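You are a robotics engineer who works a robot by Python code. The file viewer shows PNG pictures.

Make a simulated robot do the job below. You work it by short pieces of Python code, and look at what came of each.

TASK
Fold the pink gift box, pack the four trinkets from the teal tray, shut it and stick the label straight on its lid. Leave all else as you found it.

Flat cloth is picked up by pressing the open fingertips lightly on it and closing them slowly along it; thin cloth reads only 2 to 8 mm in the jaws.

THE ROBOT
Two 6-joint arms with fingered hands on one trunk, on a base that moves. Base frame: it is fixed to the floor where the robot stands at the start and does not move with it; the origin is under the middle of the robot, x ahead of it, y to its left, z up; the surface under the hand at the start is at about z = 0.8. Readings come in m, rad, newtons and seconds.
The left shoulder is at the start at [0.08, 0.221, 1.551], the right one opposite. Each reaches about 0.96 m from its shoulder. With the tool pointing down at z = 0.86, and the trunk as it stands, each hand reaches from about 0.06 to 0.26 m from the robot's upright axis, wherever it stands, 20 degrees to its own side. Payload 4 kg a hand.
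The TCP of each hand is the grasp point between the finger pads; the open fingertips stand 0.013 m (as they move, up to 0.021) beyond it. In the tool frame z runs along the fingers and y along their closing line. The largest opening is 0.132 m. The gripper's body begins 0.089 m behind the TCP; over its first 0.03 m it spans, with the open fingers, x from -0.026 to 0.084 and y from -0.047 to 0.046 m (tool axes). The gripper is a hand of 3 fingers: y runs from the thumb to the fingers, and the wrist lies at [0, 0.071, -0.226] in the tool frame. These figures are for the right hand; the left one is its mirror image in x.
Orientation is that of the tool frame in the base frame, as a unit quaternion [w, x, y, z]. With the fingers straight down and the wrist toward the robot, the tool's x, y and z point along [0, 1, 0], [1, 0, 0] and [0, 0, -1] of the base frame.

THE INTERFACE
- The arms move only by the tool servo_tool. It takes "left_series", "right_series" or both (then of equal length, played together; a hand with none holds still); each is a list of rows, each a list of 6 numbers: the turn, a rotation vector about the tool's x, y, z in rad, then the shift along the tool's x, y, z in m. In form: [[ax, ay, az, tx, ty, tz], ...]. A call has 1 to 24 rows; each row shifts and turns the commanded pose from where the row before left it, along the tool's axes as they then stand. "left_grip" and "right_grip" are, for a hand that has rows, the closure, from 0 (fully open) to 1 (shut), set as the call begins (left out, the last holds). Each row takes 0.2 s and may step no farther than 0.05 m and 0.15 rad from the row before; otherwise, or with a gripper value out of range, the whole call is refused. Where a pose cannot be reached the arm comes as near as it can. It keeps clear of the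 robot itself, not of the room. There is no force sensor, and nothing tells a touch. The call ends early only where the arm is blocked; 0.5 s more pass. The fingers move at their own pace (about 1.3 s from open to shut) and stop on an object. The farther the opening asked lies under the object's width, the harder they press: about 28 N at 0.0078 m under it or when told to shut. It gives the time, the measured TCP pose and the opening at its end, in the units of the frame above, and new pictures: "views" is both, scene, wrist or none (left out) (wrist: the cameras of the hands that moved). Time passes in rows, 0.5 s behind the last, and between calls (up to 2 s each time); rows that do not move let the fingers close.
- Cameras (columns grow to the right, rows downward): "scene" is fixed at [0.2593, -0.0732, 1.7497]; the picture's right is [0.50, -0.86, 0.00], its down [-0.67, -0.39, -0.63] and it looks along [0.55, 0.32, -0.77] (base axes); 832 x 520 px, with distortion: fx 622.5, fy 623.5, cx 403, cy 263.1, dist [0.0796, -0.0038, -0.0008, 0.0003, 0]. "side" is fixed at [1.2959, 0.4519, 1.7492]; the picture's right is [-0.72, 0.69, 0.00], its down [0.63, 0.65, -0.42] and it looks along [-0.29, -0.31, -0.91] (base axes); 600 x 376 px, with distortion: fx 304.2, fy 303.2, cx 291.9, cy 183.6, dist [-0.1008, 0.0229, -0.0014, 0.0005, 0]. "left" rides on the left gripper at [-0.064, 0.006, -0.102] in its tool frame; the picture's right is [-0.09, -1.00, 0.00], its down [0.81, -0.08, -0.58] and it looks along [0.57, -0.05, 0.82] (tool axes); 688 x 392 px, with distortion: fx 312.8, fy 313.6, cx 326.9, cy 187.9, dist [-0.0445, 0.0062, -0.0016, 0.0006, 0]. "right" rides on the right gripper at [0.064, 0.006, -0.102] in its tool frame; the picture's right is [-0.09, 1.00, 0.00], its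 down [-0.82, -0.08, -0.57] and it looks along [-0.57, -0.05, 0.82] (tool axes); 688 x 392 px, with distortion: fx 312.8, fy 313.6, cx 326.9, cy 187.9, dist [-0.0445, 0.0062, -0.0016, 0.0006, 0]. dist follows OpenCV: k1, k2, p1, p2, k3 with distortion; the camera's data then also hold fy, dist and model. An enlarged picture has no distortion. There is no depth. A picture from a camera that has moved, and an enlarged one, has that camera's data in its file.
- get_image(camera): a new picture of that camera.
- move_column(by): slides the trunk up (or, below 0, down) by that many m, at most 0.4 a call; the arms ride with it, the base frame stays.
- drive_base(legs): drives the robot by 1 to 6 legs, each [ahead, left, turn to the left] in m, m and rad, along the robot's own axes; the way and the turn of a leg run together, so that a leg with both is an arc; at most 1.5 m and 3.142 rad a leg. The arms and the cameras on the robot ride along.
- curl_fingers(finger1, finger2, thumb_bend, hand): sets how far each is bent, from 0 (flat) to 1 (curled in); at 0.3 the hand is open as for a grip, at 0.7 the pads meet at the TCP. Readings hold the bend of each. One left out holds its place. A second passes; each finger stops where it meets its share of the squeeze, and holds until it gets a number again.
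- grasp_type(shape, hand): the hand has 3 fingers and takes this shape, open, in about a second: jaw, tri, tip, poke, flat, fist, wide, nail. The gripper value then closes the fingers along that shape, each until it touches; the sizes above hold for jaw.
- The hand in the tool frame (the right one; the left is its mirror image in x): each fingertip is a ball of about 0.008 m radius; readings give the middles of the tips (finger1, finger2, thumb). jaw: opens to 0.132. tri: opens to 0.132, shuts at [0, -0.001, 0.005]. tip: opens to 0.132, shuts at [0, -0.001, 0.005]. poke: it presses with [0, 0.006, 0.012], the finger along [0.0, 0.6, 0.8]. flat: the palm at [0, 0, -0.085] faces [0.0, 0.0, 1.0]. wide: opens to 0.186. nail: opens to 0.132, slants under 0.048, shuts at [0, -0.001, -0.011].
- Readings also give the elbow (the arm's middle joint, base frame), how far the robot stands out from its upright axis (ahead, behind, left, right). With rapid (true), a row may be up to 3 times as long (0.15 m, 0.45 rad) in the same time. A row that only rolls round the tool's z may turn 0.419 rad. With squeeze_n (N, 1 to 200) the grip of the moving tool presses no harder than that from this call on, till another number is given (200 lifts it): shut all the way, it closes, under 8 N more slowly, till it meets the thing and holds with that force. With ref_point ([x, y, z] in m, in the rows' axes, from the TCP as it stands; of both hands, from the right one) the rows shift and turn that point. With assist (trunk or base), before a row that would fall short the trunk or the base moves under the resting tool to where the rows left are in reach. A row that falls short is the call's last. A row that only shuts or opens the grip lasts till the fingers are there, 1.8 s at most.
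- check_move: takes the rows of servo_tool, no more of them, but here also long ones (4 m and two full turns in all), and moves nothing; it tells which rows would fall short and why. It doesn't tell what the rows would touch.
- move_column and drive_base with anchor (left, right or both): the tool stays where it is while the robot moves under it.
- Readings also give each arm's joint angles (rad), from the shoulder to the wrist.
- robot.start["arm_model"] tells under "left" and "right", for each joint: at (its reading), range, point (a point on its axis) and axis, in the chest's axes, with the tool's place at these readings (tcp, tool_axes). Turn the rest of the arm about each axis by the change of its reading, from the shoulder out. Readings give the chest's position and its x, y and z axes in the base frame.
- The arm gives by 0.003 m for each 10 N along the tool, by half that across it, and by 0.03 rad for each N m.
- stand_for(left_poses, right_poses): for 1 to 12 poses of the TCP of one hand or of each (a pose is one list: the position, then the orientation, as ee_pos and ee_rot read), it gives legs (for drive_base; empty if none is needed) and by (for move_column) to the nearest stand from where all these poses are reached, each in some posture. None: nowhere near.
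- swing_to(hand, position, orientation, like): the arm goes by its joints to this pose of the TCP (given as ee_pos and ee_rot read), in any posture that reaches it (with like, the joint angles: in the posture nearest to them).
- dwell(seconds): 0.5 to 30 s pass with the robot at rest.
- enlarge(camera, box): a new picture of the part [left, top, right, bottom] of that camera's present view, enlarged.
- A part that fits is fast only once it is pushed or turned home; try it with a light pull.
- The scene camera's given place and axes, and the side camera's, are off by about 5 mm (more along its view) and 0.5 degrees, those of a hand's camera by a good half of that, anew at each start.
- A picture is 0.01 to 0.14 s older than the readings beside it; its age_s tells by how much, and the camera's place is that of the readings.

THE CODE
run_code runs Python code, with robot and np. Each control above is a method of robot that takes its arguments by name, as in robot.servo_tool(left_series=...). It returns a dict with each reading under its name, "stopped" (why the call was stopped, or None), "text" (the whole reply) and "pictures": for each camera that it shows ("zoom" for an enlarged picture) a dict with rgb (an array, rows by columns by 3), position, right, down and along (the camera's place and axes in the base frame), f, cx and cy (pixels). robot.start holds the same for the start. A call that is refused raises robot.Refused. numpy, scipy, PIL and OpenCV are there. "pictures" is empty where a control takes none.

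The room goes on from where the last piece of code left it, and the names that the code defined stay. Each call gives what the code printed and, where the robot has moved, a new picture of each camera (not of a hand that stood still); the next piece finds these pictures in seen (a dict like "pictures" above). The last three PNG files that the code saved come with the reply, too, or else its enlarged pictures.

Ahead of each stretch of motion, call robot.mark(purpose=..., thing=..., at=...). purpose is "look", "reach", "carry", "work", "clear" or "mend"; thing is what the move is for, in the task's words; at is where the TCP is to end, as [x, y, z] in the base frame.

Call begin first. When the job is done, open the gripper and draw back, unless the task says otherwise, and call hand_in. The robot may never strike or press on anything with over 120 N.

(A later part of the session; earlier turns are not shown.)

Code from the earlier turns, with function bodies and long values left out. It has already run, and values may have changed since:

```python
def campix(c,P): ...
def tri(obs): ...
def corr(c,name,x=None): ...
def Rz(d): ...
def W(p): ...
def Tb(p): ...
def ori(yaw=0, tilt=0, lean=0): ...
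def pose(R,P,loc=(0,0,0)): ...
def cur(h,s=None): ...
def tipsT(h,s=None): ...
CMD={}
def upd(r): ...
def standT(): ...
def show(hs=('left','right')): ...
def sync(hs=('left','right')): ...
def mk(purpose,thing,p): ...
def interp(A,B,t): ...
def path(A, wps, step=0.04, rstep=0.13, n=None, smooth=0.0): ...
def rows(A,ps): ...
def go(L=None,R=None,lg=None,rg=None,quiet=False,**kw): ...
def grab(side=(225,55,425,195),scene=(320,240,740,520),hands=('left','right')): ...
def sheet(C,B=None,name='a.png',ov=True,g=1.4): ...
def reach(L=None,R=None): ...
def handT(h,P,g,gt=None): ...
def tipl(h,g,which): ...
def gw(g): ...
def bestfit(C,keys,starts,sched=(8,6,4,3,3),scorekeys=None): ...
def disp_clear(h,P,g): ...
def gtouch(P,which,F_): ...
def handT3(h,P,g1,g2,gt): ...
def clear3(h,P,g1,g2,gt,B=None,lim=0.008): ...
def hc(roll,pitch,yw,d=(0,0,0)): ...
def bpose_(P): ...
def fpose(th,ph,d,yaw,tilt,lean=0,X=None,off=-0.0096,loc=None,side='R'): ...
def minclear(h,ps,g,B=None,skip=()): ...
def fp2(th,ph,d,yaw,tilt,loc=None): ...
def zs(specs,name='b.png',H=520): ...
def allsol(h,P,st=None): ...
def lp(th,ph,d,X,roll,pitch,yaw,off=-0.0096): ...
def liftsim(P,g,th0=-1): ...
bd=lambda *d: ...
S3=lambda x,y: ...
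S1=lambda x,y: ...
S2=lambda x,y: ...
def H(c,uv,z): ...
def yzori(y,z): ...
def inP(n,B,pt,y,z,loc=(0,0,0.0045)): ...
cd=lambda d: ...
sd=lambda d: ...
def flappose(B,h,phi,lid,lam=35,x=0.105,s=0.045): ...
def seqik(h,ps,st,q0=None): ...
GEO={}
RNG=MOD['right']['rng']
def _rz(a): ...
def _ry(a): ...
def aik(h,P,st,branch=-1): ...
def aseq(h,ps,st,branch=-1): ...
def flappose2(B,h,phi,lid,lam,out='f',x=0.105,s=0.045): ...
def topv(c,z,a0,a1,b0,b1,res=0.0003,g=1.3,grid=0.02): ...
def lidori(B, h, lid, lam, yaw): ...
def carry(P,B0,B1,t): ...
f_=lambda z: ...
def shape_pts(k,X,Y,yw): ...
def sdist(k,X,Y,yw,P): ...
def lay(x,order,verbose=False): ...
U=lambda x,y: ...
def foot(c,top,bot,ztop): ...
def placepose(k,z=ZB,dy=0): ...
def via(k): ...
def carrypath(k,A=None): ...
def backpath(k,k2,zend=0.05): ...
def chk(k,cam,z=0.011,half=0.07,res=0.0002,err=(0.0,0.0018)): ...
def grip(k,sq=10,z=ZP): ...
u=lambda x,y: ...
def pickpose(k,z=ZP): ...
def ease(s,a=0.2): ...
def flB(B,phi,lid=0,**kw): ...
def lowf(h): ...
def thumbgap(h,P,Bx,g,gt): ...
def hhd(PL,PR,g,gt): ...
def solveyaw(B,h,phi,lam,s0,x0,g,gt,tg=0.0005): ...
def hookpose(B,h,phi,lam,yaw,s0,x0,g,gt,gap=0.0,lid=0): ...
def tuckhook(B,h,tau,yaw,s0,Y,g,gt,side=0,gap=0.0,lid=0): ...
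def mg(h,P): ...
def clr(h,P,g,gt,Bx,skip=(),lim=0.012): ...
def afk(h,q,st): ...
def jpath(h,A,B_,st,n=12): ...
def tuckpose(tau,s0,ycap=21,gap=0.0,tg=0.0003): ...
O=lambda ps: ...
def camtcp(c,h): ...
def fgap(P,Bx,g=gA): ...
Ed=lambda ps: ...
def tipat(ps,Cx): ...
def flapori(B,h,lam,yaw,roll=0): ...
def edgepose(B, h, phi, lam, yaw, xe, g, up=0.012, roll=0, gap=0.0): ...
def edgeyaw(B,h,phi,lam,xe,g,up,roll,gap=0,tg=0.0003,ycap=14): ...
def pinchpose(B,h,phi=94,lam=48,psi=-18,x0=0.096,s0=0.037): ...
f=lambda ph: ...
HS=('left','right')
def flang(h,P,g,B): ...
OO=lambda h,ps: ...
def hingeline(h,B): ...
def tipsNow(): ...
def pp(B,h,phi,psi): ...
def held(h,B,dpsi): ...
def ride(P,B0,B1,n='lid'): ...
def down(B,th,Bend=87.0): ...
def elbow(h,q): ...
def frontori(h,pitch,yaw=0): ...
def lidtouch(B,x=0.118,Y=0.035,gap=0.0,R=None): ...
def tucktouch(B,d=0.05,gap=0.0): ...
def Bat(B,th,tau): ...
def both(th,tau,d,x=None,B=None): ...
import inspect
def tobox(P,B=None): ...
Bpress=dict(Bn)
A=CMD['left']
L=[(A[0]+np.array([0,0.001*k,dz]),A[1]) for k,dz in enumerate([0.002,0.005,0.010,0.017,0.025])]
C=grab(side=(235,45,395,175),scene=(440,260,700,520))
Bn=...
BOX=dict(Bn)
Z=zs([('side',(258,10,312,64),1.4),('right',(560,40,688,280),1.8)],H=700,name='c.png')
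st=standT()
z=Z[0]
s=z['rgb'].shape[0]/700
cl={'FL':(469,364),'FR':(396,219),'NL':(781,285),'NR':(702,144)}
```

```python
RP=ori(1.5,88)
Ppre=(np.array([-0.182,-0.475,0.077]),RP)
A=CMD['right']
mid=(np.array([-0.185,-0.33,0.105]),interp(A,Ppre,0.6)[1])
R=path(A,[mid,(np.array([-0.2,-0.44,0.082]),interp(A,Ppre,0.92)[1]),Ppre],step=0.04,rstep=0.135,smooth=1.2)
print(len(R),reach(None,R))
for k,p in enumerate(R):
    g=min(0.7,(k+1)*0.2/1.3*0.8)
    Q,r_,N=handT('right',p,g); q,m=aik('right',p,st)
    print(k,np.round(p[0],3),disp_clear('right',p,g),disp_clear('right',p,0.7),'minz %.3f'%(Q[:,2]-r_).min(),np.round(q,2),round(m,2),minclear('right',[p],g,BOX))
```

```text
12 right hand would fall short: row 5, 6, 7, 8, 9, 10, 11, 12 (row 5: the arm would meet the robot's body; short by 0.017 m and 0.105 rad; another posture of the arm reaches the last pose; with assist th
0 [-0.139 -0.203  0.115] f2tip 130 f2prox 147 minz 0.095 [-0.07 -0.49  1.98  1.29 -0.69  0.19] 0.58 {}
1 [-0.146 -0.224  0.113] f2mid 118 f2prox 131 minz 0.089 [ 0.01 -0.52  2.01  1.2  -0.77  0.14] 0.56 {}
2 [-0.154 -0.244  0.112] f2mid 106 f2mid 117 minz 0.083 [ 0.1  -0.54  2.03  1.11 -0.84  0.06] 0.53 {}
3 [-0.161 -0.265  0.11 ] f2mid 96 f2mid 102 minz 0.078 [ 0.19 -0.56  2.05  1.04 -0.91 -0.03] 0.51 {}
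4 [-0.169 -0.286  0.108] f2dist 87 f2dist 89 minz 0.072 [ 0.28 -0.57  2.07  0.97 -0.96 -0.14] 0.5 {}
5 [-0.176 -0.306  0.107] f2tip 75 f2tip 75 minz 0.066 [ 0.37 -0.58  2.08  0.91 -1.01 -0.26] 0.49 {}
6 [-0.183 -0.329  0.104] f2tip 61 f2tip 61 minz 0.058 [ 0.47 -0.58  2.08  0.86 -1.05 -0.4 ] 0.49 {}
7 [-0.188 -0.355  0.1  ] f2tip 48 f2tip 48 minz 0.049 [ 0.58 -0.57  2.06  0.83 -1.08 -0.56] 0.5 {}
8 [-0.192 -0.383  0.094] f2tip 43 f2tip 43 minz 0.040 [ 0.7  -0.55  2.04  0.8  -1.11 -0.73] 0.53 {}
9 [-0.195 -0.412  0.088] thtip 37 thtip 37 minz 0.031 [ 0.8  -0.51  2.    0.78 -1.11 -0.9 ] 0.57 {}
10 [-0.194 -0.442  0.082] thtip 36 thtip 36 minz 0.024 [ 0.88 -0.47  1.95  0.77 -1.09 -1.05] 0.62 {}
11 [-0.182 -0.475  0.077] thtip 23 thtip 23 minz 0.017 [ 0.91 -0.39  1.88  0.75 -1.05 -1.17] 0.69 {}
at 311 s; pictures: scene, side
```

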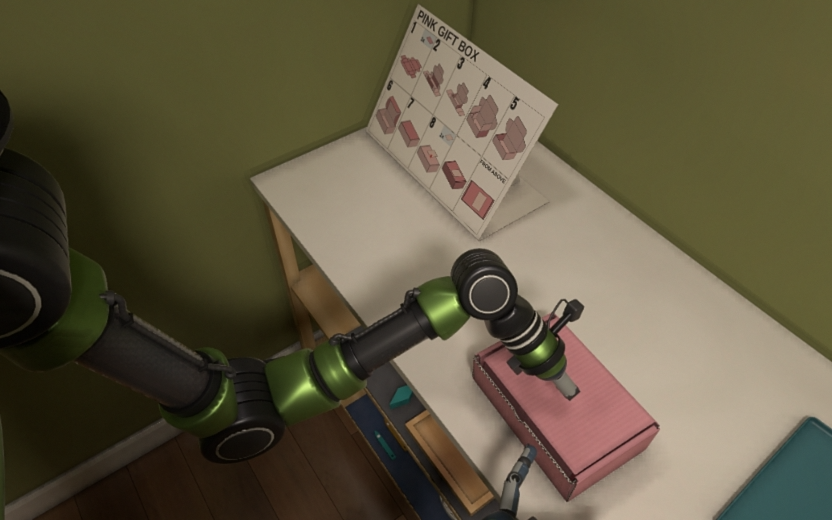

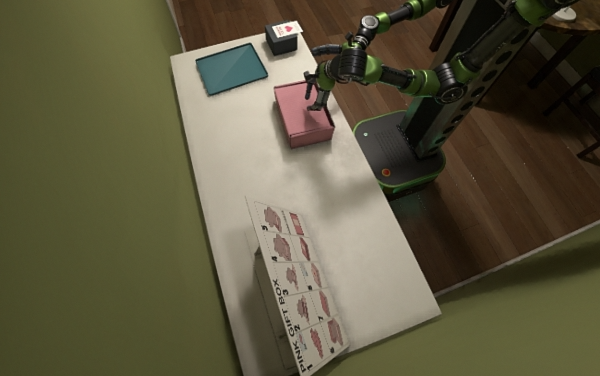

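```python
for tilt in (88,80):
  for yaw in (1.5,-10,-20):
    for a_ in (-0.182,-0.165,-0.142):
        P=(np.array([a_,-0.475,0.077]),ori(yaw,tilt)); q,m=aik('right',P,st)
        t=robot.check_move(right_series=rows(CMD['right'],[P]))['text'].split('\n')[0]
        print(tilt,yaw,a_,np.round(elbow('right',q),3),t[:130])
```

```text
88 1.5 -0.182 [ 0.011 -0.138 -0.361] right hand would fall short: row 1 (row 1: the arm would meet the robot's body; short by 0.206 m and 1.065 rad; another posture of
88 1.5 -0.165 [ 0.013 -0.15  -0.364] right hand would fall short: row 1 (row 1: the arm would meet the robot's body; short by 0.201 m and 1.047 rad; another posture of
88 1.5 -0.142 [ 0.019 -0.165 -0.368] right hand would fall short: row 1 (row 1: the arm would meet the robot's body; short by 0.194 m and 1.03 rad; another posture of 
88 -10 -0.182 [-0.022 -0.129 -0.352] right hand would fall short: row 1 (row 1: the arm would meet the robot's body; short by 0.188 m and 0.977 rad; the last pose is i
88 -10 -0.165 [-0.018 -0.142 -0.356] right hand would fall short: row 1 (row 1: the arm would meet the robot's body; short by 0.182 m and 0.96 rad; the last pose is in
88 -10 -0.142 [-0.009 -0.159 -0.362] right hand would fall short: row 1 (row 1: the arm would meet the robot's body; short by 0.173 m and 0.908 rad; another posture of
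88 -20 -0.182 [-0.049 -0.141 -0.346] right hand would fall short: row 1 (row 1: the arm would meet the robot's body; short by 0.16 m and 0.838 rad; the last pose is in
88 -20 -0.165 [-0.041 -0.154 -0.352] right hand would fall short: row 1 (row 1: the arm would meet the robot's body; short by 0.15 m and 0.785 rad; the last pose is in
88 -20 -0.142 [-0.028 -0.168 -0.358] right hand would fall short: row 1 (row 1: the arm would meet the robot's body; short by 0.133 m and 0.716 rad; the last pose is i
80 1.5 -0.182 [ 0.009 -0.144 -0.362] right hand would fall short: row 1 (row 1: the arm would meet the robot's body; short by 0.209 m and 1.082 rad; another posture of
80 1.5 -0.165 [ 0.013 -0.155 -0.365] right hand would fall short: row 1 (row 1: the arm would meet the robot's body; short by 0.204 m and 1.065 rad; another posture of
80 1.5 -0.142 [ 0.021 -0.171 -0.369] right hand would fall short: row 1 (row 1: the arm would meet the robot's body; short by 0.198 m and 1.047 rad; another posture of
80 -10 -0.182 [-0.021 -0.136 -0.354] right hand would fall short: row 1 (row 1: the arm would meet the robot's body; short by 0.194 m and 0.995 rad; the last pose is i
80 -10 -0.165 [-0.015 -0.149 -0.358] right hand would fall short: row 1 (row 1: the arm would meet the robot's body; short by 0.188 m and 0.96 rad; the last pose is in
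80 -10 -0.142 [-0.005 -0.165 -0.364] right hand would fall short: row 1 (row 1: the arm would meet the robot's body; short by 0.179 m and 0.925 rad; another posture of
80 -20 -0.182 [-0.045 -0.146 -0.349] right hand would fall short: row 1 (row 1: the arm would meet the robot's body; short by 0.17 m and 0.873 rad; the last pose is in
80 -20 -0.165 [-0.036 -0.158 -0.354] right hand would fall short: row 1 (row 1: the arm would meet the robot's body; short by 0.162 m and 0.838 rad; the last pose is i
80 -20 -0.142 [-0.021 -0.173 -0.361] right hand would fall short: row 1 (row 1: the arm would meet the robot's body; short by 0.145 m and 0.75 rad; another posture of
at 311 s; pictures: scene, side
```

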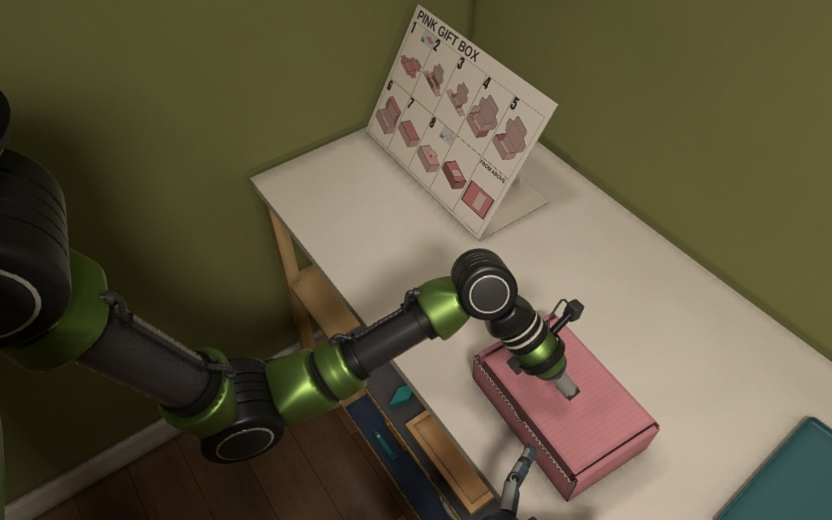

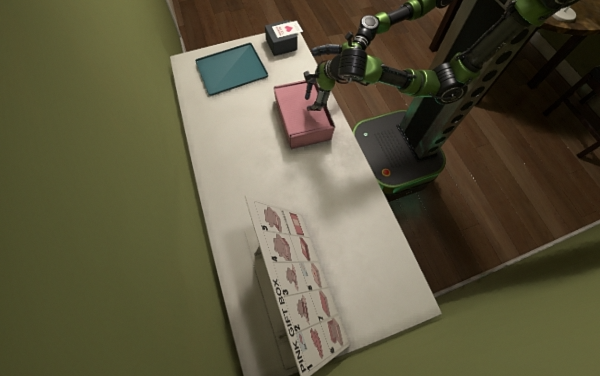

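```python
for k in range(2,7): print(k,np.round(elbow('right',aik('right',R[k],st)[0]),3))
print(GEO['right']['S'],GEO['right']['u'],GEO['right']['f'])
Pl=(np.array([-0.058,-0.07,0.11]),ori(-3.5,72))
PLl=[(np.array([a_,-0.07,0.088]),frontori('left',p_)) for a_,p_ in((0.04,80),(-0.055,80),(0.04,66))]
for da,dz in [(0,0),(0,0.06),(0,0.1),(0,0.14),(0,0.18),(-0.05,0),(-0.08,0),(-0.11,0),(-0.14,0)]:
    s2=(st[0]+da,st[1],st[2]+dz,st[3]); o=[]
    for P in [(np.array([-0.18,-0.33,0.1]),ori(0,88)),(np.array([-0.175,-0.475,0.077]),ori(1.5,88)),(np.array([-0.142,-0.475,0.077]),ori(1.5,88)),Pl]:
        q,m=aik('right',P,s2); o.append((np.round(elbow('right',q)[:2],3).tolist(),round(m,2)))
    print(da,dz,o,'L',[round(aik('left',P,s2)[1],2) for P in PLl])
print(robot.check_move(right_series=rows(CMD['right'],[Ppre]))['text'].split('\n')[0])
```

```text
2 [-0.082 -0.207 -0.342]
3 [-0.086 -0.192 -0.339]
4 [-0.087 -0.176 -0.337]
5 [-0.086 -0.16  -0.335]
6 [-0.079 -0.144 -0.335]
[ 0.0754 -0.2223  0.0002] [ 0.0391 -0.3749] [-0.0369 -0.3421]
0 0 [([-0.107, -0.181], np.float64(0.49)), ([0.011, -0.143], np.float64(0.7)), ([0.019, -0.165], np.float64(0.74)), ([0.108, -0.197], np.float64(0.63))] L [np.float64(0.58), np.float64(0.49), np.float64(0.74)]
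0 0.06 [([-0.091, -0.185], np.float64(0.58)), ([0.021, -0.155], np.float64(0.82)), ([0.029, -0.175], np.float64(0.87)), ([0.107, -0.198], np.float64(0.79))] L [np.float64(0.62), np.float64(0.63), np.float64(0.83)]
0 0.1 [([-0.076, -0.188], np.float64(0.62)), ([0.031, -0.168], np.float64(0.86)), ([0.04, -0.187], np.float64(0.92)), ([0.11, -0.195], np.float64(0.9))] L [np.float64(0.45), np.float64(0.72), np.float64(0.69)]
0 0.14 [([-0.058, -0.192], np.float64(0.68)), ([0.045, -0.184], np.float64(0.91)), ([0.056, -0.202], np.float64(0.86)), ([0.118, -0.188], np.float64(0.92))] L [np.float64(0.22), np.float64(0.8), np.float64(0.52)]
0 0.18 [([-0.034, -0.198], np.float64(0.75)), ([0.063, -0.207], np.float64(0.69)), ([0.077, -0.224], np.float64(0.63)), ([0.131, -0.178], np.float64(0.75))] L [np.float64(-0.37), np.float64(0.63), np.float64(0.27)]
-0.05 0 [([-0.064, -0.199], np.float64(0.56)), ([0.025, -0.176], np.float64(0.76)), ([0.041, -0.195], np.float64(0.82)), ([0.142, -0.177], np.float64(0.67))] L [np.float64(0.49), np.float64(0.53), np.float64(0.77)]
-0.08 0 [([-0.037, -0.206], np.float64(0.61)), ([0.039, -0.193], np.float64(0.81)), ([0.059, -0.211], np.float64(0.88)), ([0.165, -0.167], np.float64(0.7))] L [np.float64(0.22), np.float64(0.56), np.float64(0.6)]
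-0.11 0 [([-0.009, -0.211], np.float64(0.66)), ([0.057, -0.209], np.float64(0.87)), ([0.08, -0.225], np.float64(0.94)), ([0.188, -0.157], np.float64(0.74))] L [np.float64(-0.42), np.float64(0.6), np.float64(0.38)]
-0.14 0 [([0.02, -0.216], np.float64(0.73)), ([0.077, -0.224], np.float64(0.93)), ([0.102, -0.238], np.float64(1.01)), ([0.213, -0.149], np.float64(0.77))] L [np.float64(-0.97), np.float64(0.53), np.float64(-0.01)]
right hand would fall short: row 1 (row 1: the arm would meet the robot's body; short by 0.206 m and 1.065 rad; another posture of the arm reaches the last pose; with assist the robot looks for a place from which the rows are in reach)
at 311 s; pictures: scene, side
```

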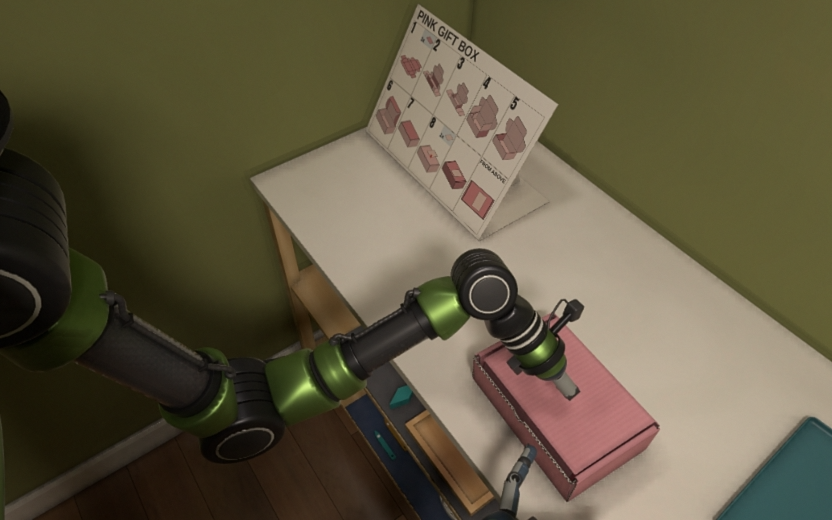

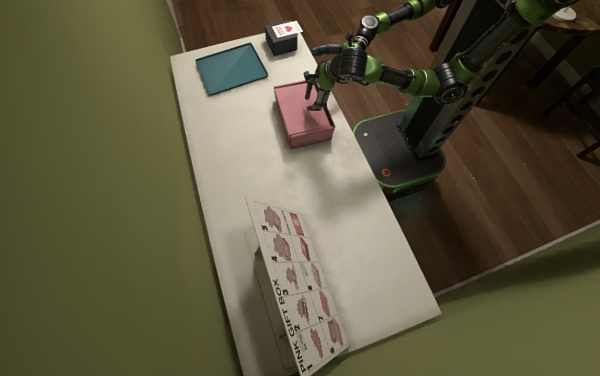

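```python
for da in (-0.08,-0.095):
    s2=(st[0]+da,st[1],st[2],st[3])
    A2=(CMD['right'][0]+np.array([da,0,0]),CMD['right'][1])
    R2=path(A2,[(np.array([-0.185,-0.40,0.09]),interp(A2,Ppre,0.8)[1]),Ppre],step=0.04,rstep=0.135,smooth=1.2)
    print(da,[np.round(elbow('right',aik('right',p,s2)[0])[:2],3).tolist() for p in R2])
    print('   carry',[np.round(elbow('right',aik('right',p,s2)[0])[:2],3).tolist() for p in path((np.array([-0.142,-0.475,0.13]),ori(1.5,85)),[(np.array([-0.058,-0.07,0.13]),ori(-3.5,75))],n=8)])
    for p_ in (80,74,66):
        print('   L',p_,[np.round(aik('left',(np.array([a_,-0.07,z_]),frontori('left',p_)),s2)[1],2) for a_,z_ in((0.05,0.16),(0.045,0.088),(-0.055,0.088))],np.round(elbow('left',aik('left',(np.array([0.045,-0.07,0.088]),frontori('left',p_)),s2)[0]),3))
```

```text
-0.08 [[-0.058, -0.23], [-0.057, -0.218], [-0.053, -0.207], [-0.047, -0.199], [-0.04, -0.191], [-0.032, -0.186], [-0.023, -0.182], [-0.014, -0.18], [-0.004, -0.179], [0.008, -0.18], [0.021, -0.183], [0.036, -0.189]]
   carry [[0.044, -0.207], [0.036, -0.212], [0.039, -0.219], [0.053, -0.224], [0.075, -0.222], [0.102, -0.212], [0.132, -0.194], [0.161, -0.168]]
   L 80 [np.float64(0.39), np.float64(0.16), np.float64(0.56)] [ 0.385  0.147 -0.201]
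   L 74 [np.float64(0.56), np.float64(0.38), np.float64(0.63)] [ 0.358  0.151 -0.239]
   L 66 [np.float64(0.71), np.float64(0.56), np.float64(0.73)] [ 0.328  0.155 -0.272]
-0.095 [[-0.057, -0.23], [-0.054, -0.218], [-0.048, -0.208], [-0.041, -0.2], [-0.033, -0.194], [-0.024, -0.19], [-0.015, -0.187], [-0.005, -0.186], [0.006, -0.187], [0.017, -0.188], [0.03, -0.191], [0.044, -0.198]]
   carry [[0.056, -0.214], [0.05, -0.216], [0.054, -0.221], [0.068, -0.223], [0.09, -0.219], [0.116, -0.208], [0.144, -0.189], [0.172, -0.164]]
   L 80 [np.float64(0.24), np.float64(-0.24), np.float64(0.58)] [ 0.416  0.141 -0.141]
   L 74 [np.float64(0.45), np.float64(0.23), np.float64(0.64)] [ 0.376  0.148 -0.216]
   L 66 [np.float64(0.63), np.float64(0.46), np.float64(0.74)] [ 0.343  0.153 -0.256]
at 311 s; pictures: none, as the robot has not moved
```

```python
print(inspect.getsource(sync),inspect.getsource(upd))
mk('reach','label',Ppre[0])
r=upd(robot.drive_base(legs=[[-0.085,0,0]])); print(r['stopped'])
sync('left') if 'h' in inspect.signature(sync).parameters else sync()
try: sync('right')
except Exception as e: print(e)
st=standT(); show()
A=CMD['right']
R=path(A,[(np.array([-0.185,-0.40,0.09]),interp(A,Ppre,0.8)[1]),Ppre],step=0.04,rstep=0.135,smooth=1.2)
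t=reach(None,R); print(len(R),t,[disp_clear('right',p,0.6) for p in R[-5:]])
if t.startswith('every row'):
    go(None,R,rg=0.68)
    Z=zs([('side',(258,10,322,64),1.3),('right',(150,90,550,320),1.4)],H=560,name='d.png')
```

```text
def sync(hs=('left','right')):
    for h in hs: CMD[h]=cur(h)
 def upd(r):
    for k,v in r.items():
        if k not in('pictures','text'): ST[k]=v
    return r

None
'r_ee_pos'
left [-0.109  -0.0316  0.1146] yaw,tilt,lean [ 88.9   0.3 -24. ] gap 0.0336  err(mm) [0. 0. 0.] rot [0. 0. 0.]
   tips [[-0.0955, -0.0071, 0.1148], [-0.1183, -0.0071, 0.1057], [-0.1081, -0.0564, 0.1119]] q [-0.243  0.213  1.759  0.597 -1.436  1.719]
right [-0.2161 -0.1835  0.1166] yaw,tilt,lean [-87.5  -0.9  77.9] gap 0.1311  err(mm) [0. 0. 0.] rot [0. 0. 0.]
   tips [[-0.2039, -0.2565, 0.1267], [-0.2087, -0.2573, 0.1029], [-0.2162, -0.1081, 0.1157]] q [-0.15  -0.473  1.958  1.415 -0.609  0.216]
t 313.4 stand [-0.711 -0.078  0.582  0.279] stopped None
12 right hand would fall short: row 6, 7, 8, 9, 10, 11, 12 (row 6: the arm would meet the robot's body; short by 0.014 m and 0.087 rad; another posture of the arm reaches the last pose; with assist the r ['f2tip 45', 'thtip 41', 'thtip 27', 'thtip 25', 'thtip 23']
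at 313 s; pictures: scene, right, left, side
```

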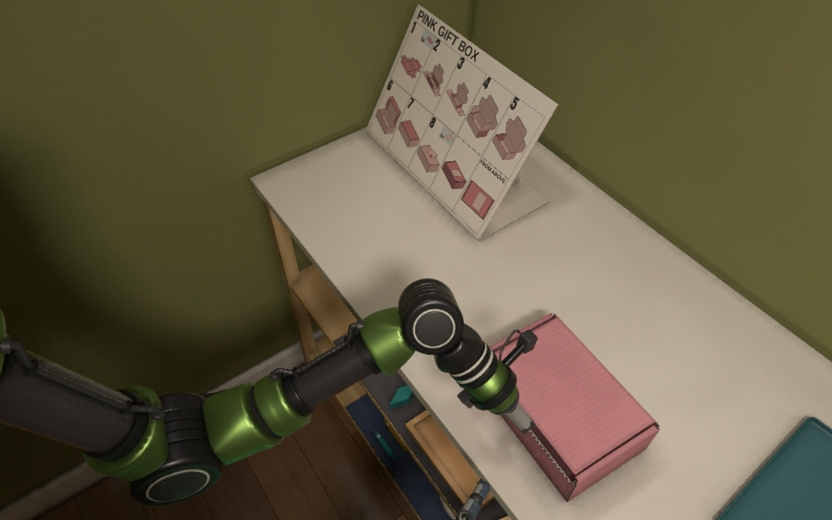

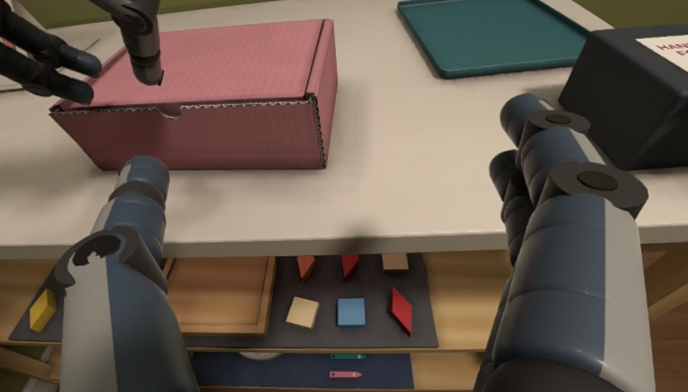

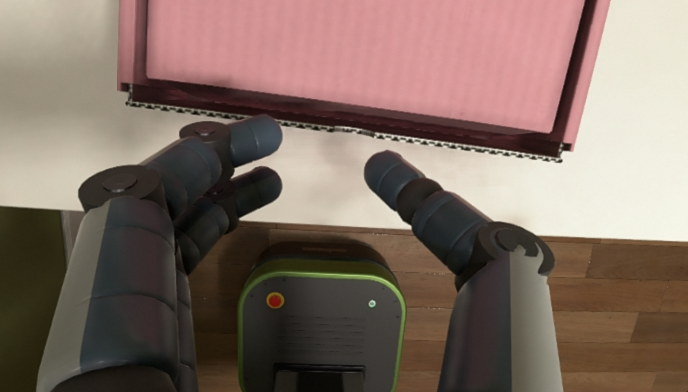

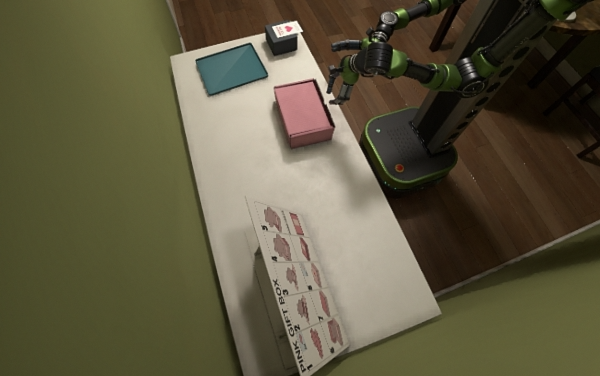

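```python
import re
def firstfail(Rs,h='right'):
    t=robot.check_move(**{h+'_series':rows(CMD[h],Rs)[:24]})['text'].split('\n')[0]
    if t.startswith('every'): return None,t
    k=int(re.search(r'\(row (\d+)',t).group(1))-1; sh=float(re.search(r'short by ([\d.]+) m',t).group(1))
    P0=CMD[h] if k==0 else Rs[k-1]; d=max(np.linalg.norm(Rs[k][0]-P0[0]),1e-6)
    P=interp(P0,Rs[k],float(np.clip(1-sh/d,0,1))); return P,t
q0=aik('right',CMD['right'],st)[0]
# joint-space probes: set the shoulder pitch, then swing the shoulder yaw
for q2 in (-0.45,-0.35,-0.25,-0.2,-0.15,-0.1,-0.05,0.0):
    qa=q0.copy(); qa[1]=q2; qa[2]=1.8; qa[3:]=[0.8,-1.0,-0.3]
    qb=qa.copy(); qb[0]=1.1
    Rs=[afk('right',q0+(qa-q0)*k/6,st) for k in range(1,7)]+[afk('right',qa+(qb-qa)*k/18,st) for k in range(1,19)]
    P,t=firstfail(Rs)
    if P is None: print(q2,'free')
    else: q=aik('right',P,st)[0]; print(q2,np.round(q[:3],2),np.round(elbow('right',q),3),t[t.index('(row'):][:60])
print([np.round(aik('right',p,st)[0][:3],2).tolist() for p in R])
```

```text
-0.45 [ 0.25 -0.45  1.8 ] [-0.049 -0.191 -0.354] (row 12: the arm would meet the robot's body; short by 0.006
-0.35 free
-0.25 free
-0.2 free
-0.15 free
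-0.1 free
-0.05 free
0.0 free
[[-0.06, -0.46, 1.96], [0.02, -0.46, 1.97], [0.11, -0.45, 1.97], [0.18, -0.43, 1.97], [0.25, -0.42, 1.96], [0.31, -0.4, 1.95], [0.37, -0.38, 1.94], [0.42, -0.36, 1.92], [0.48, -0.33, 1.89], [0.54, -0.31, 1.86], [0.6, -0.27, 1.81], [0.67, -0.23, 1.76]]
at 313 s; pictures: scene, side
```

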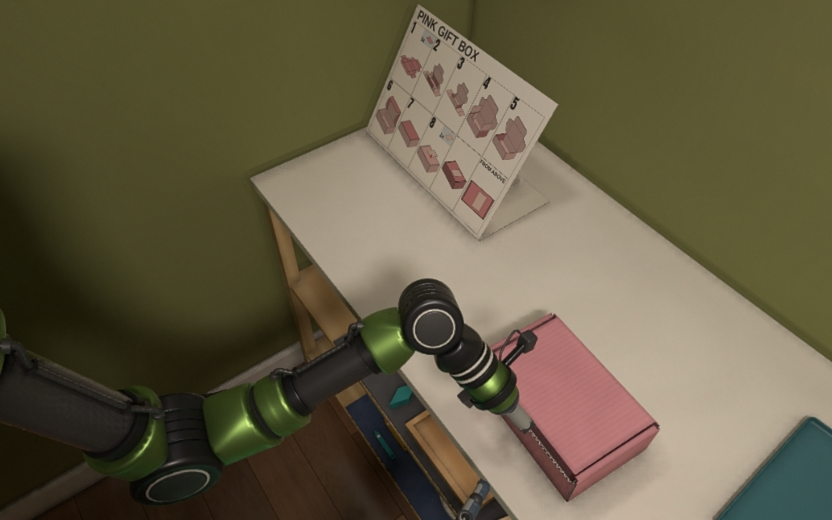

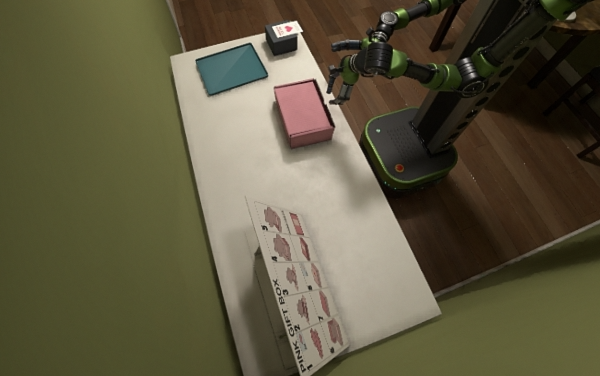

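```python
R=path(A,[(np.array([-0.168,-0.30,0.108]),interp(A,Ppre,0.45)[1]),(np.array([-0.178,-0.42,0.086]),interp(A,Ppre,0.85)[1]),Ppre],step=0.04,rstep=0.135,smooth=1.0)
t=reach(None,R); print(len(R),t,[disp_clear('right',p,0.6) for p in R[-6:]],[round(aik('right',p,st)[0][1],2) for p in R])
print([minclear('right',[p],0.2,BOX) for p in R[:4]])
if t.startswith('every row'):
    mk('reach','label',Ppre[0])
    go(None,R,rg=0.68)
    Z=zs([('side',(258,10,322,64),1.3),('right',(150,90,550,320),1.4)],H=560,name='d.png')
```

```text
12 every row is in reach ['f2tip 47', 'f2tip 37', 'thtip 31', 'thtip 20', 'thtip 22', 'thtip 23'] [np.float64(-0.45), np.float64(-0.43), np.float64(-0.4), np.float64(-0.38), np.float64(-0.35), np.float64(-0.34), np.float64(-0.33), np.float64(-0.32), np.float64(-0.3), np.float64(-0.29), np.float64(-0.26), np.float64(-0.23)]
[{}, {}, {}, {}]
NOTE ["right joints allow a turn about the tool's z of: [3.491, -1.047]"]
right [-0.1829 -0.4767  0.0764] yaw,tilt,lean [ 1.4 87.9  0. ] gap 0.042  err(mm) [-0.9 -1.7 -0.6] rot [ 0.   0.1 -0.1]
   tips [[-0.1768, -0.4642, 0.1057], [-0.1759, -0.4891, 0.1053], [-0.1802, -0.4765, 0.0469]] q [ 0.691 -0.234  1.765  0.642 -0.941 -0.937]
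t 316.5 stand [-0.711 -0.079  0.582  0.279] stopped None
at 316 s; pictures: scene, right, side, d.png
```

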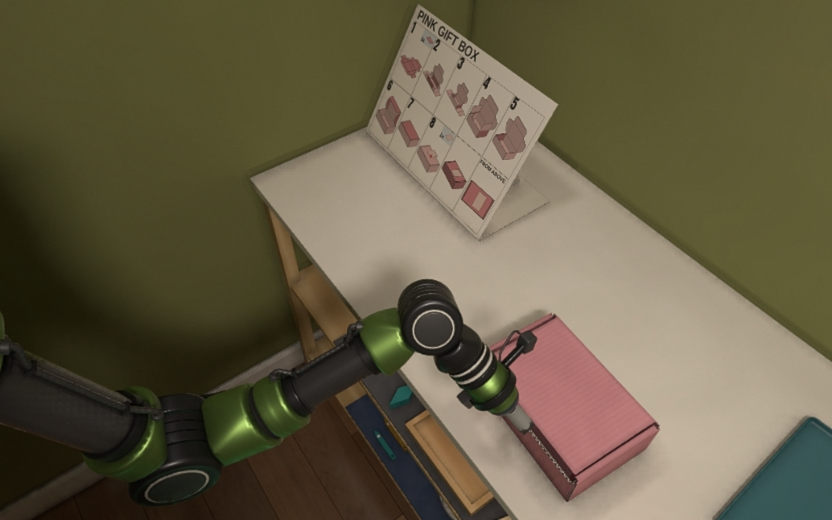

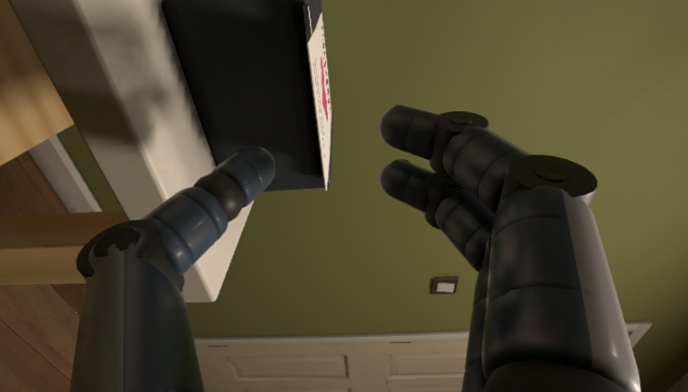

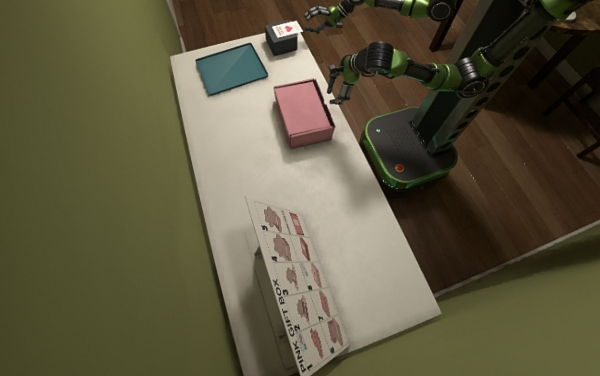

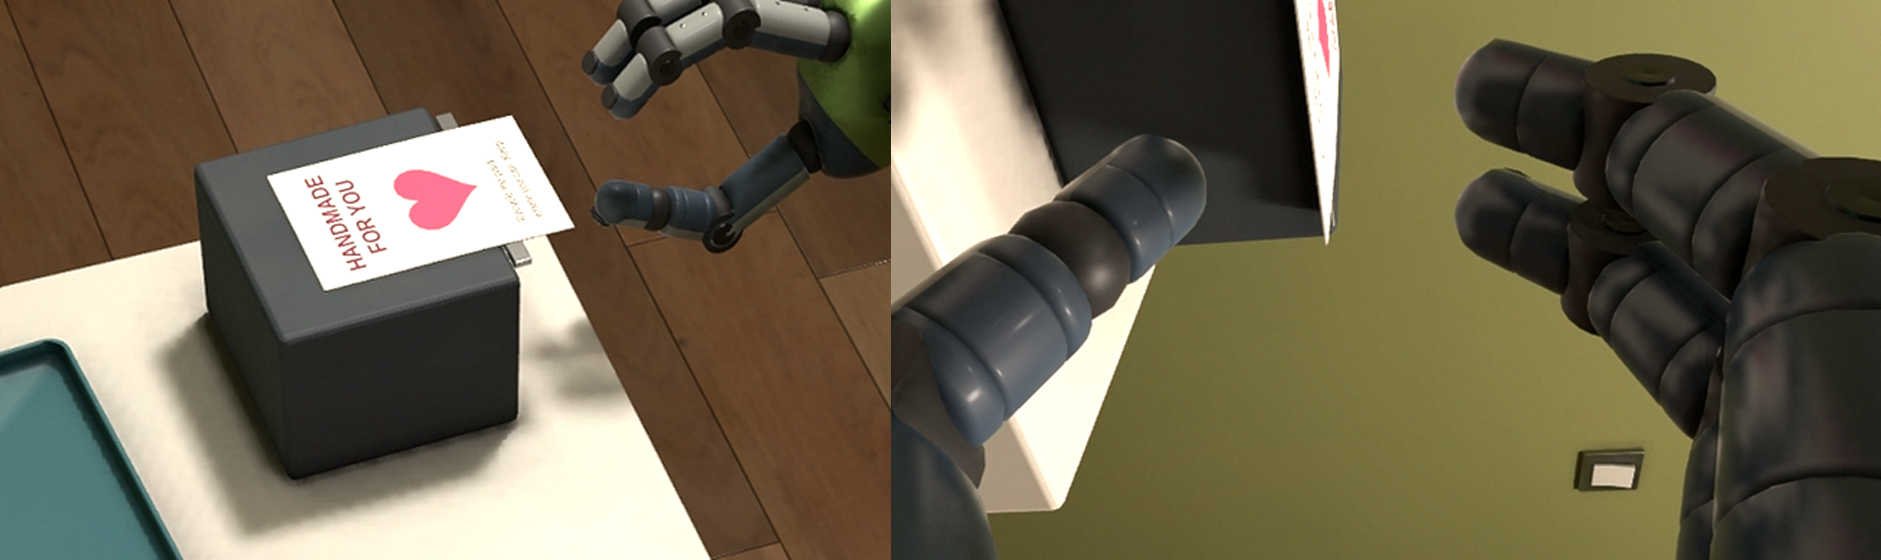

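```python
Z=zs([('right',(270,0,370,100),1.5),('right',(280,110,380,210),1.5),('side',(268,14,310,46),1.1)],H=800,name='e.png')
print([z['rgb'].shape for z in Z])
cr=corr(robot.get_image(camera='right')['pictures']['right'],'right')
LC={'FL':(-0.0326,-0.4337,0.075),'FR':(-0.0303,-0.5113,0.075),'NL':(-0.1465,-0.4362,0.075),'NR':(-0.1444,-0.5136,0.075)}
for k,v in LC.items(): print(k,np.round(campix(cr,W(np.array(v))),1))
```

```text
[(389, 688, 3), (389, 688, 3), (377, 600, 3)]
FL [[327.1   9.4]]
FR [[336. 111.]]
NL [[317.9  37.8]]
NR [[333.8 187.4]]
at 316 s; pictures: none, as the robot has not moved
```

View /workdir/runs/start0/e.png

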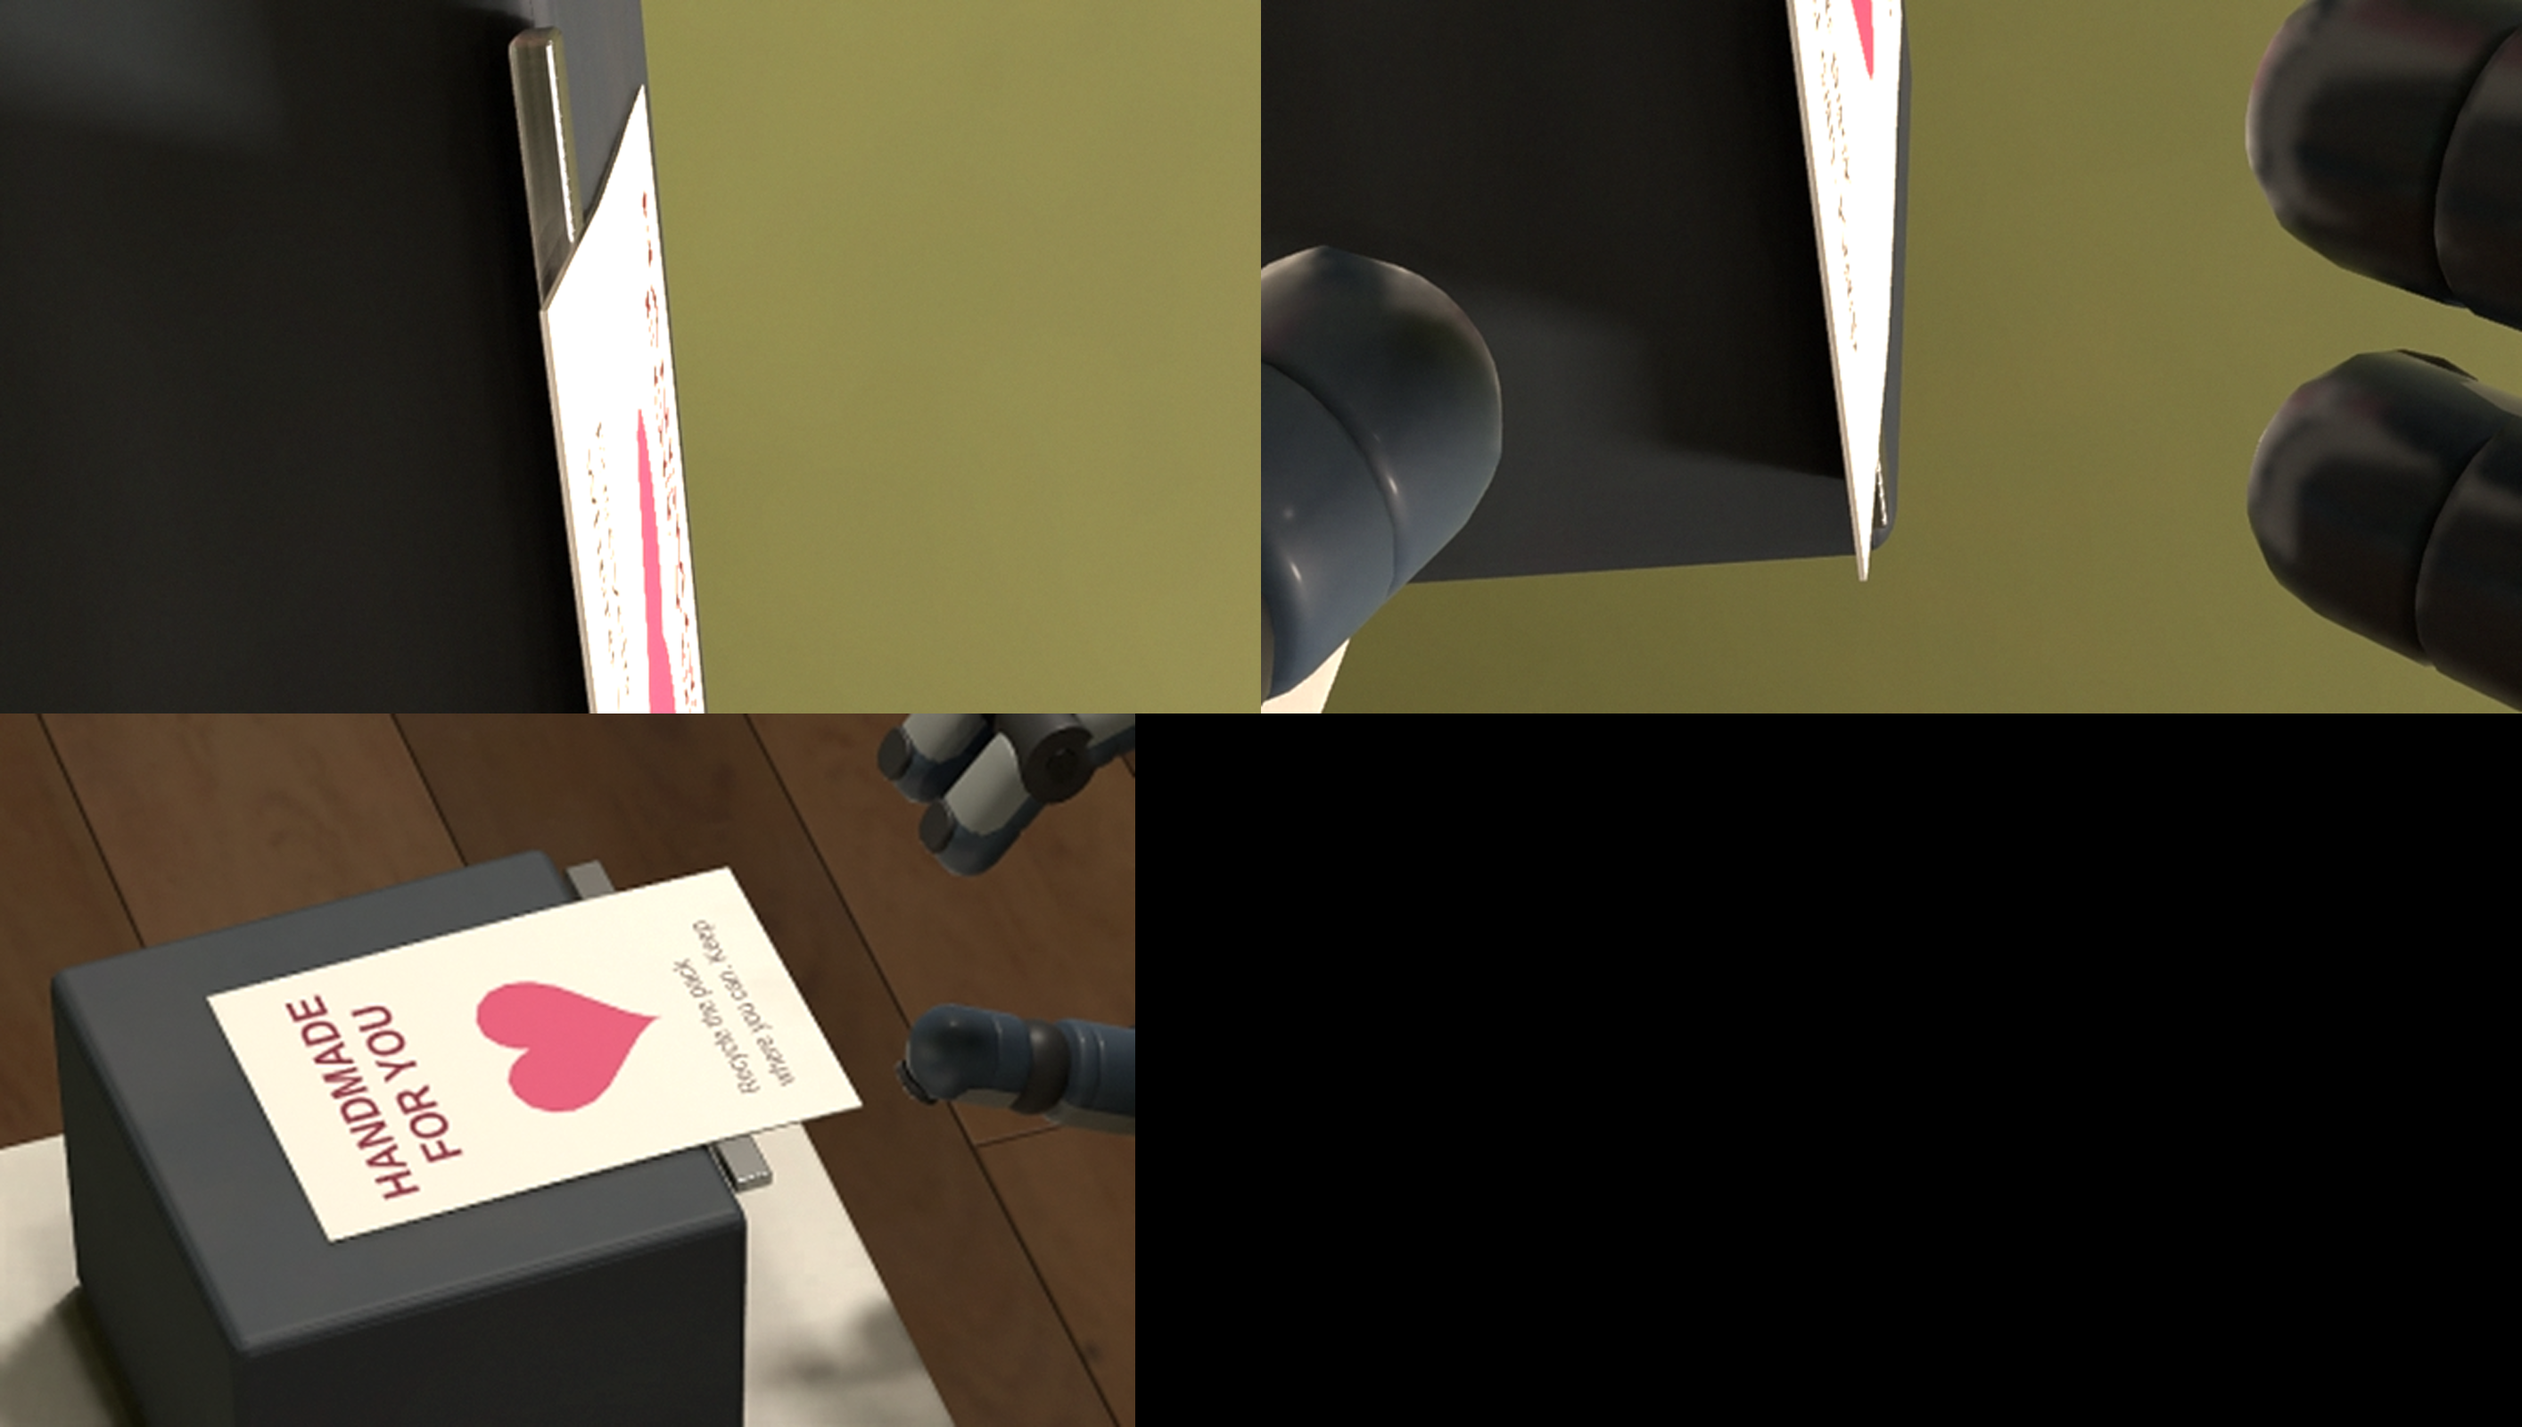

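```python
k1=688/1287; k3=600/1159
def p1(u,v): return np.array([u*k1-0.25,v*k1-0.25])
def p2(u,v): return np.array([(u-1287)*k1-0.25,v*k1-0.25])
def p3(u,v): return np.array([u*k3-0.25,(v-728)*k3-0.25])
obs={'NL':[(Z[0],p1(557,317)),(Z[2],p3(881,1129))],'NR':[(Z[1],p2(1903,592)),(Z[2],p3(744,883))],'FL':[(Z[0],p1(656,86)),(Z[2],p3(337,1267))],'barL':[(Z[0],p1(527,36)),(Z[2],p3(788,1205))],'barLb':[(Z[0],p1(570,30)),(Z[2],p3(750,1206))]}
LM={}
for k,o in obs.items():
    p,res=tri(o); LM[k]=Tb(p); print(k,np.round(Tb(p),4),res)
# check of the cameras on the fingertips
for i,n in enumerate(('f1','f2','th')): print(n,[np.round(campix(z,W(tipsT('right')[i]))[0]/k,0).tolist() for z,k in((Z[1],k1),(Z[2],k3))])
```

```text
NL [-0.1471 -0.4387  0.0716] [array([10.9,  7.9]), array([0.7, 4.1])]
NR [-0.1448 -0.5166  0.0715] [array([7.4, 4.7]), array([-0.3,  3.7])]
FL [-0.0328 -0.4355  0.0721] [array([6.4, 5. ]), array([0.9, 4.2])]
barL [-0.1232 -0.4258  0.0697] [array([12.9, 10.2]), array([1.2, 5.3])]
barLb [-0.1152 -0.426   0.0716] [array([10.8,  8.6]), array([1. , 4.7])]
f1 [[1164.0, 87.0], [986.0, 136.0]]
f2 [[1140.0, 484.0], [939.0, 59.0]]
th [[103.0, 402.0], [968.0, 359.0]]
at 316 s; pictures: none, as the robot has not moved
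```

```python
for k,o in obs.items():
    p,res=tri([o[0],(o[1][0],o[1][1]+np.array([0,8.5]))]); LM[k]=Tb(p); print(k,np.round(Tb(p),4),res)
print(np.round(tipl('right',1.0,'f1'),4),np.round(tipl('right',1.0,'th'),4),np.round(tipl('right',0.68,'th'),4))
nm=(LM['NL']+LM['NR'])/2; e=LM['NL']-LM['NR']; print(nm,np.degrees(np.arctan2(-e[0],e[1])),np.linalg.norm(e),np.linalg.norm(LM['FL']-LM['NL']))
```

```text
NL [-0.1465 -0.4379  0.0705] [array([-0., -0.]), array([-0., -0.])]
NR [-0.1447 -0.5157  0.0704] [array([-1. , -0.7]), array([ 0. , -0.5])]
FL [-0.0321 -0.4347  0.071 ] [array([0.2, 0.2]), array([0. , 0.1])]
barL [-0.1226 -0.4249  0.0685] [array([3.1, 2.5]), array([0.3, 1.3])]
barLb [-0.1146 -0.4251  0.0705] [array([1.5, 1.2]), array([0.1, 0.7])]
[0.012 0.008 0.005] [ 0.    -0.009  0.004] [ 0.     -0.0301  0.004 ]
[-0.1456 -0.4768  0.0704] 1.368625118048081 0.07784793403887423 0.11442559028218371
at 316 s; pictures: none, as the robot has not moved
```

```python
RP=ori(1.5,91.5); er=cur('right')[0]-CMD['right'][0]
cpt=np.array([-0.1456,-0.4768,0.0706])+Rz(1.5)@np.array([0.0112,0,0])
PG=pose(RP,cpt,(0,-0.0005,0.0045)); PGc=(PG[0]-er,PG[1])
A=CMD['right']
R=[(A[0]*0.62+PGc[0]*0.38+np.array([0,0,-0.002]),interp(A,PGc,0.6)[1]),(A[0]*0.28+PGc[0]*0.72+np.array([0,0,-0.0015]),RP),(A[0]*0.07+PGc[0]*0.93,RP),PGc]
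print(reach(None,R),np.round(PG[0],4))
mk('reach','label',PG[0])
go(None,R,rg=0.83)
Z=zs([('right',(230,90,450,230),1.5),('side',(268,14,310,46),1.1)],H=560,name='f.png')
```

```text
every row is in reach [-0.1389 -0.4766  0.071 ]
NOTE ["right joints allow a turn about the tool's z of: [3.316, -0.873]"]
right [-0.1369 -0.4754  0.0718] yaw,tilt,lean [ 1.4 91.2  0. ] gap 0.0217  err(mm) [ 1.1 -0.5  0.2] rot [-0.   0.3 -0.1]
   tips [[-0.1325, -0.4627, 0.09], [-0.1323, -0.4874, 0.0893], [-0.1318, -0.4755, 0.0531]] q [ 0.609 -0.143  1.627  0.681 -0.817 -0.93 ]
t 317.8 stand [-0.711 -0.079  0.582  0.279] stopped None
at 318 s; pictures: scene, right, side, f.png
```

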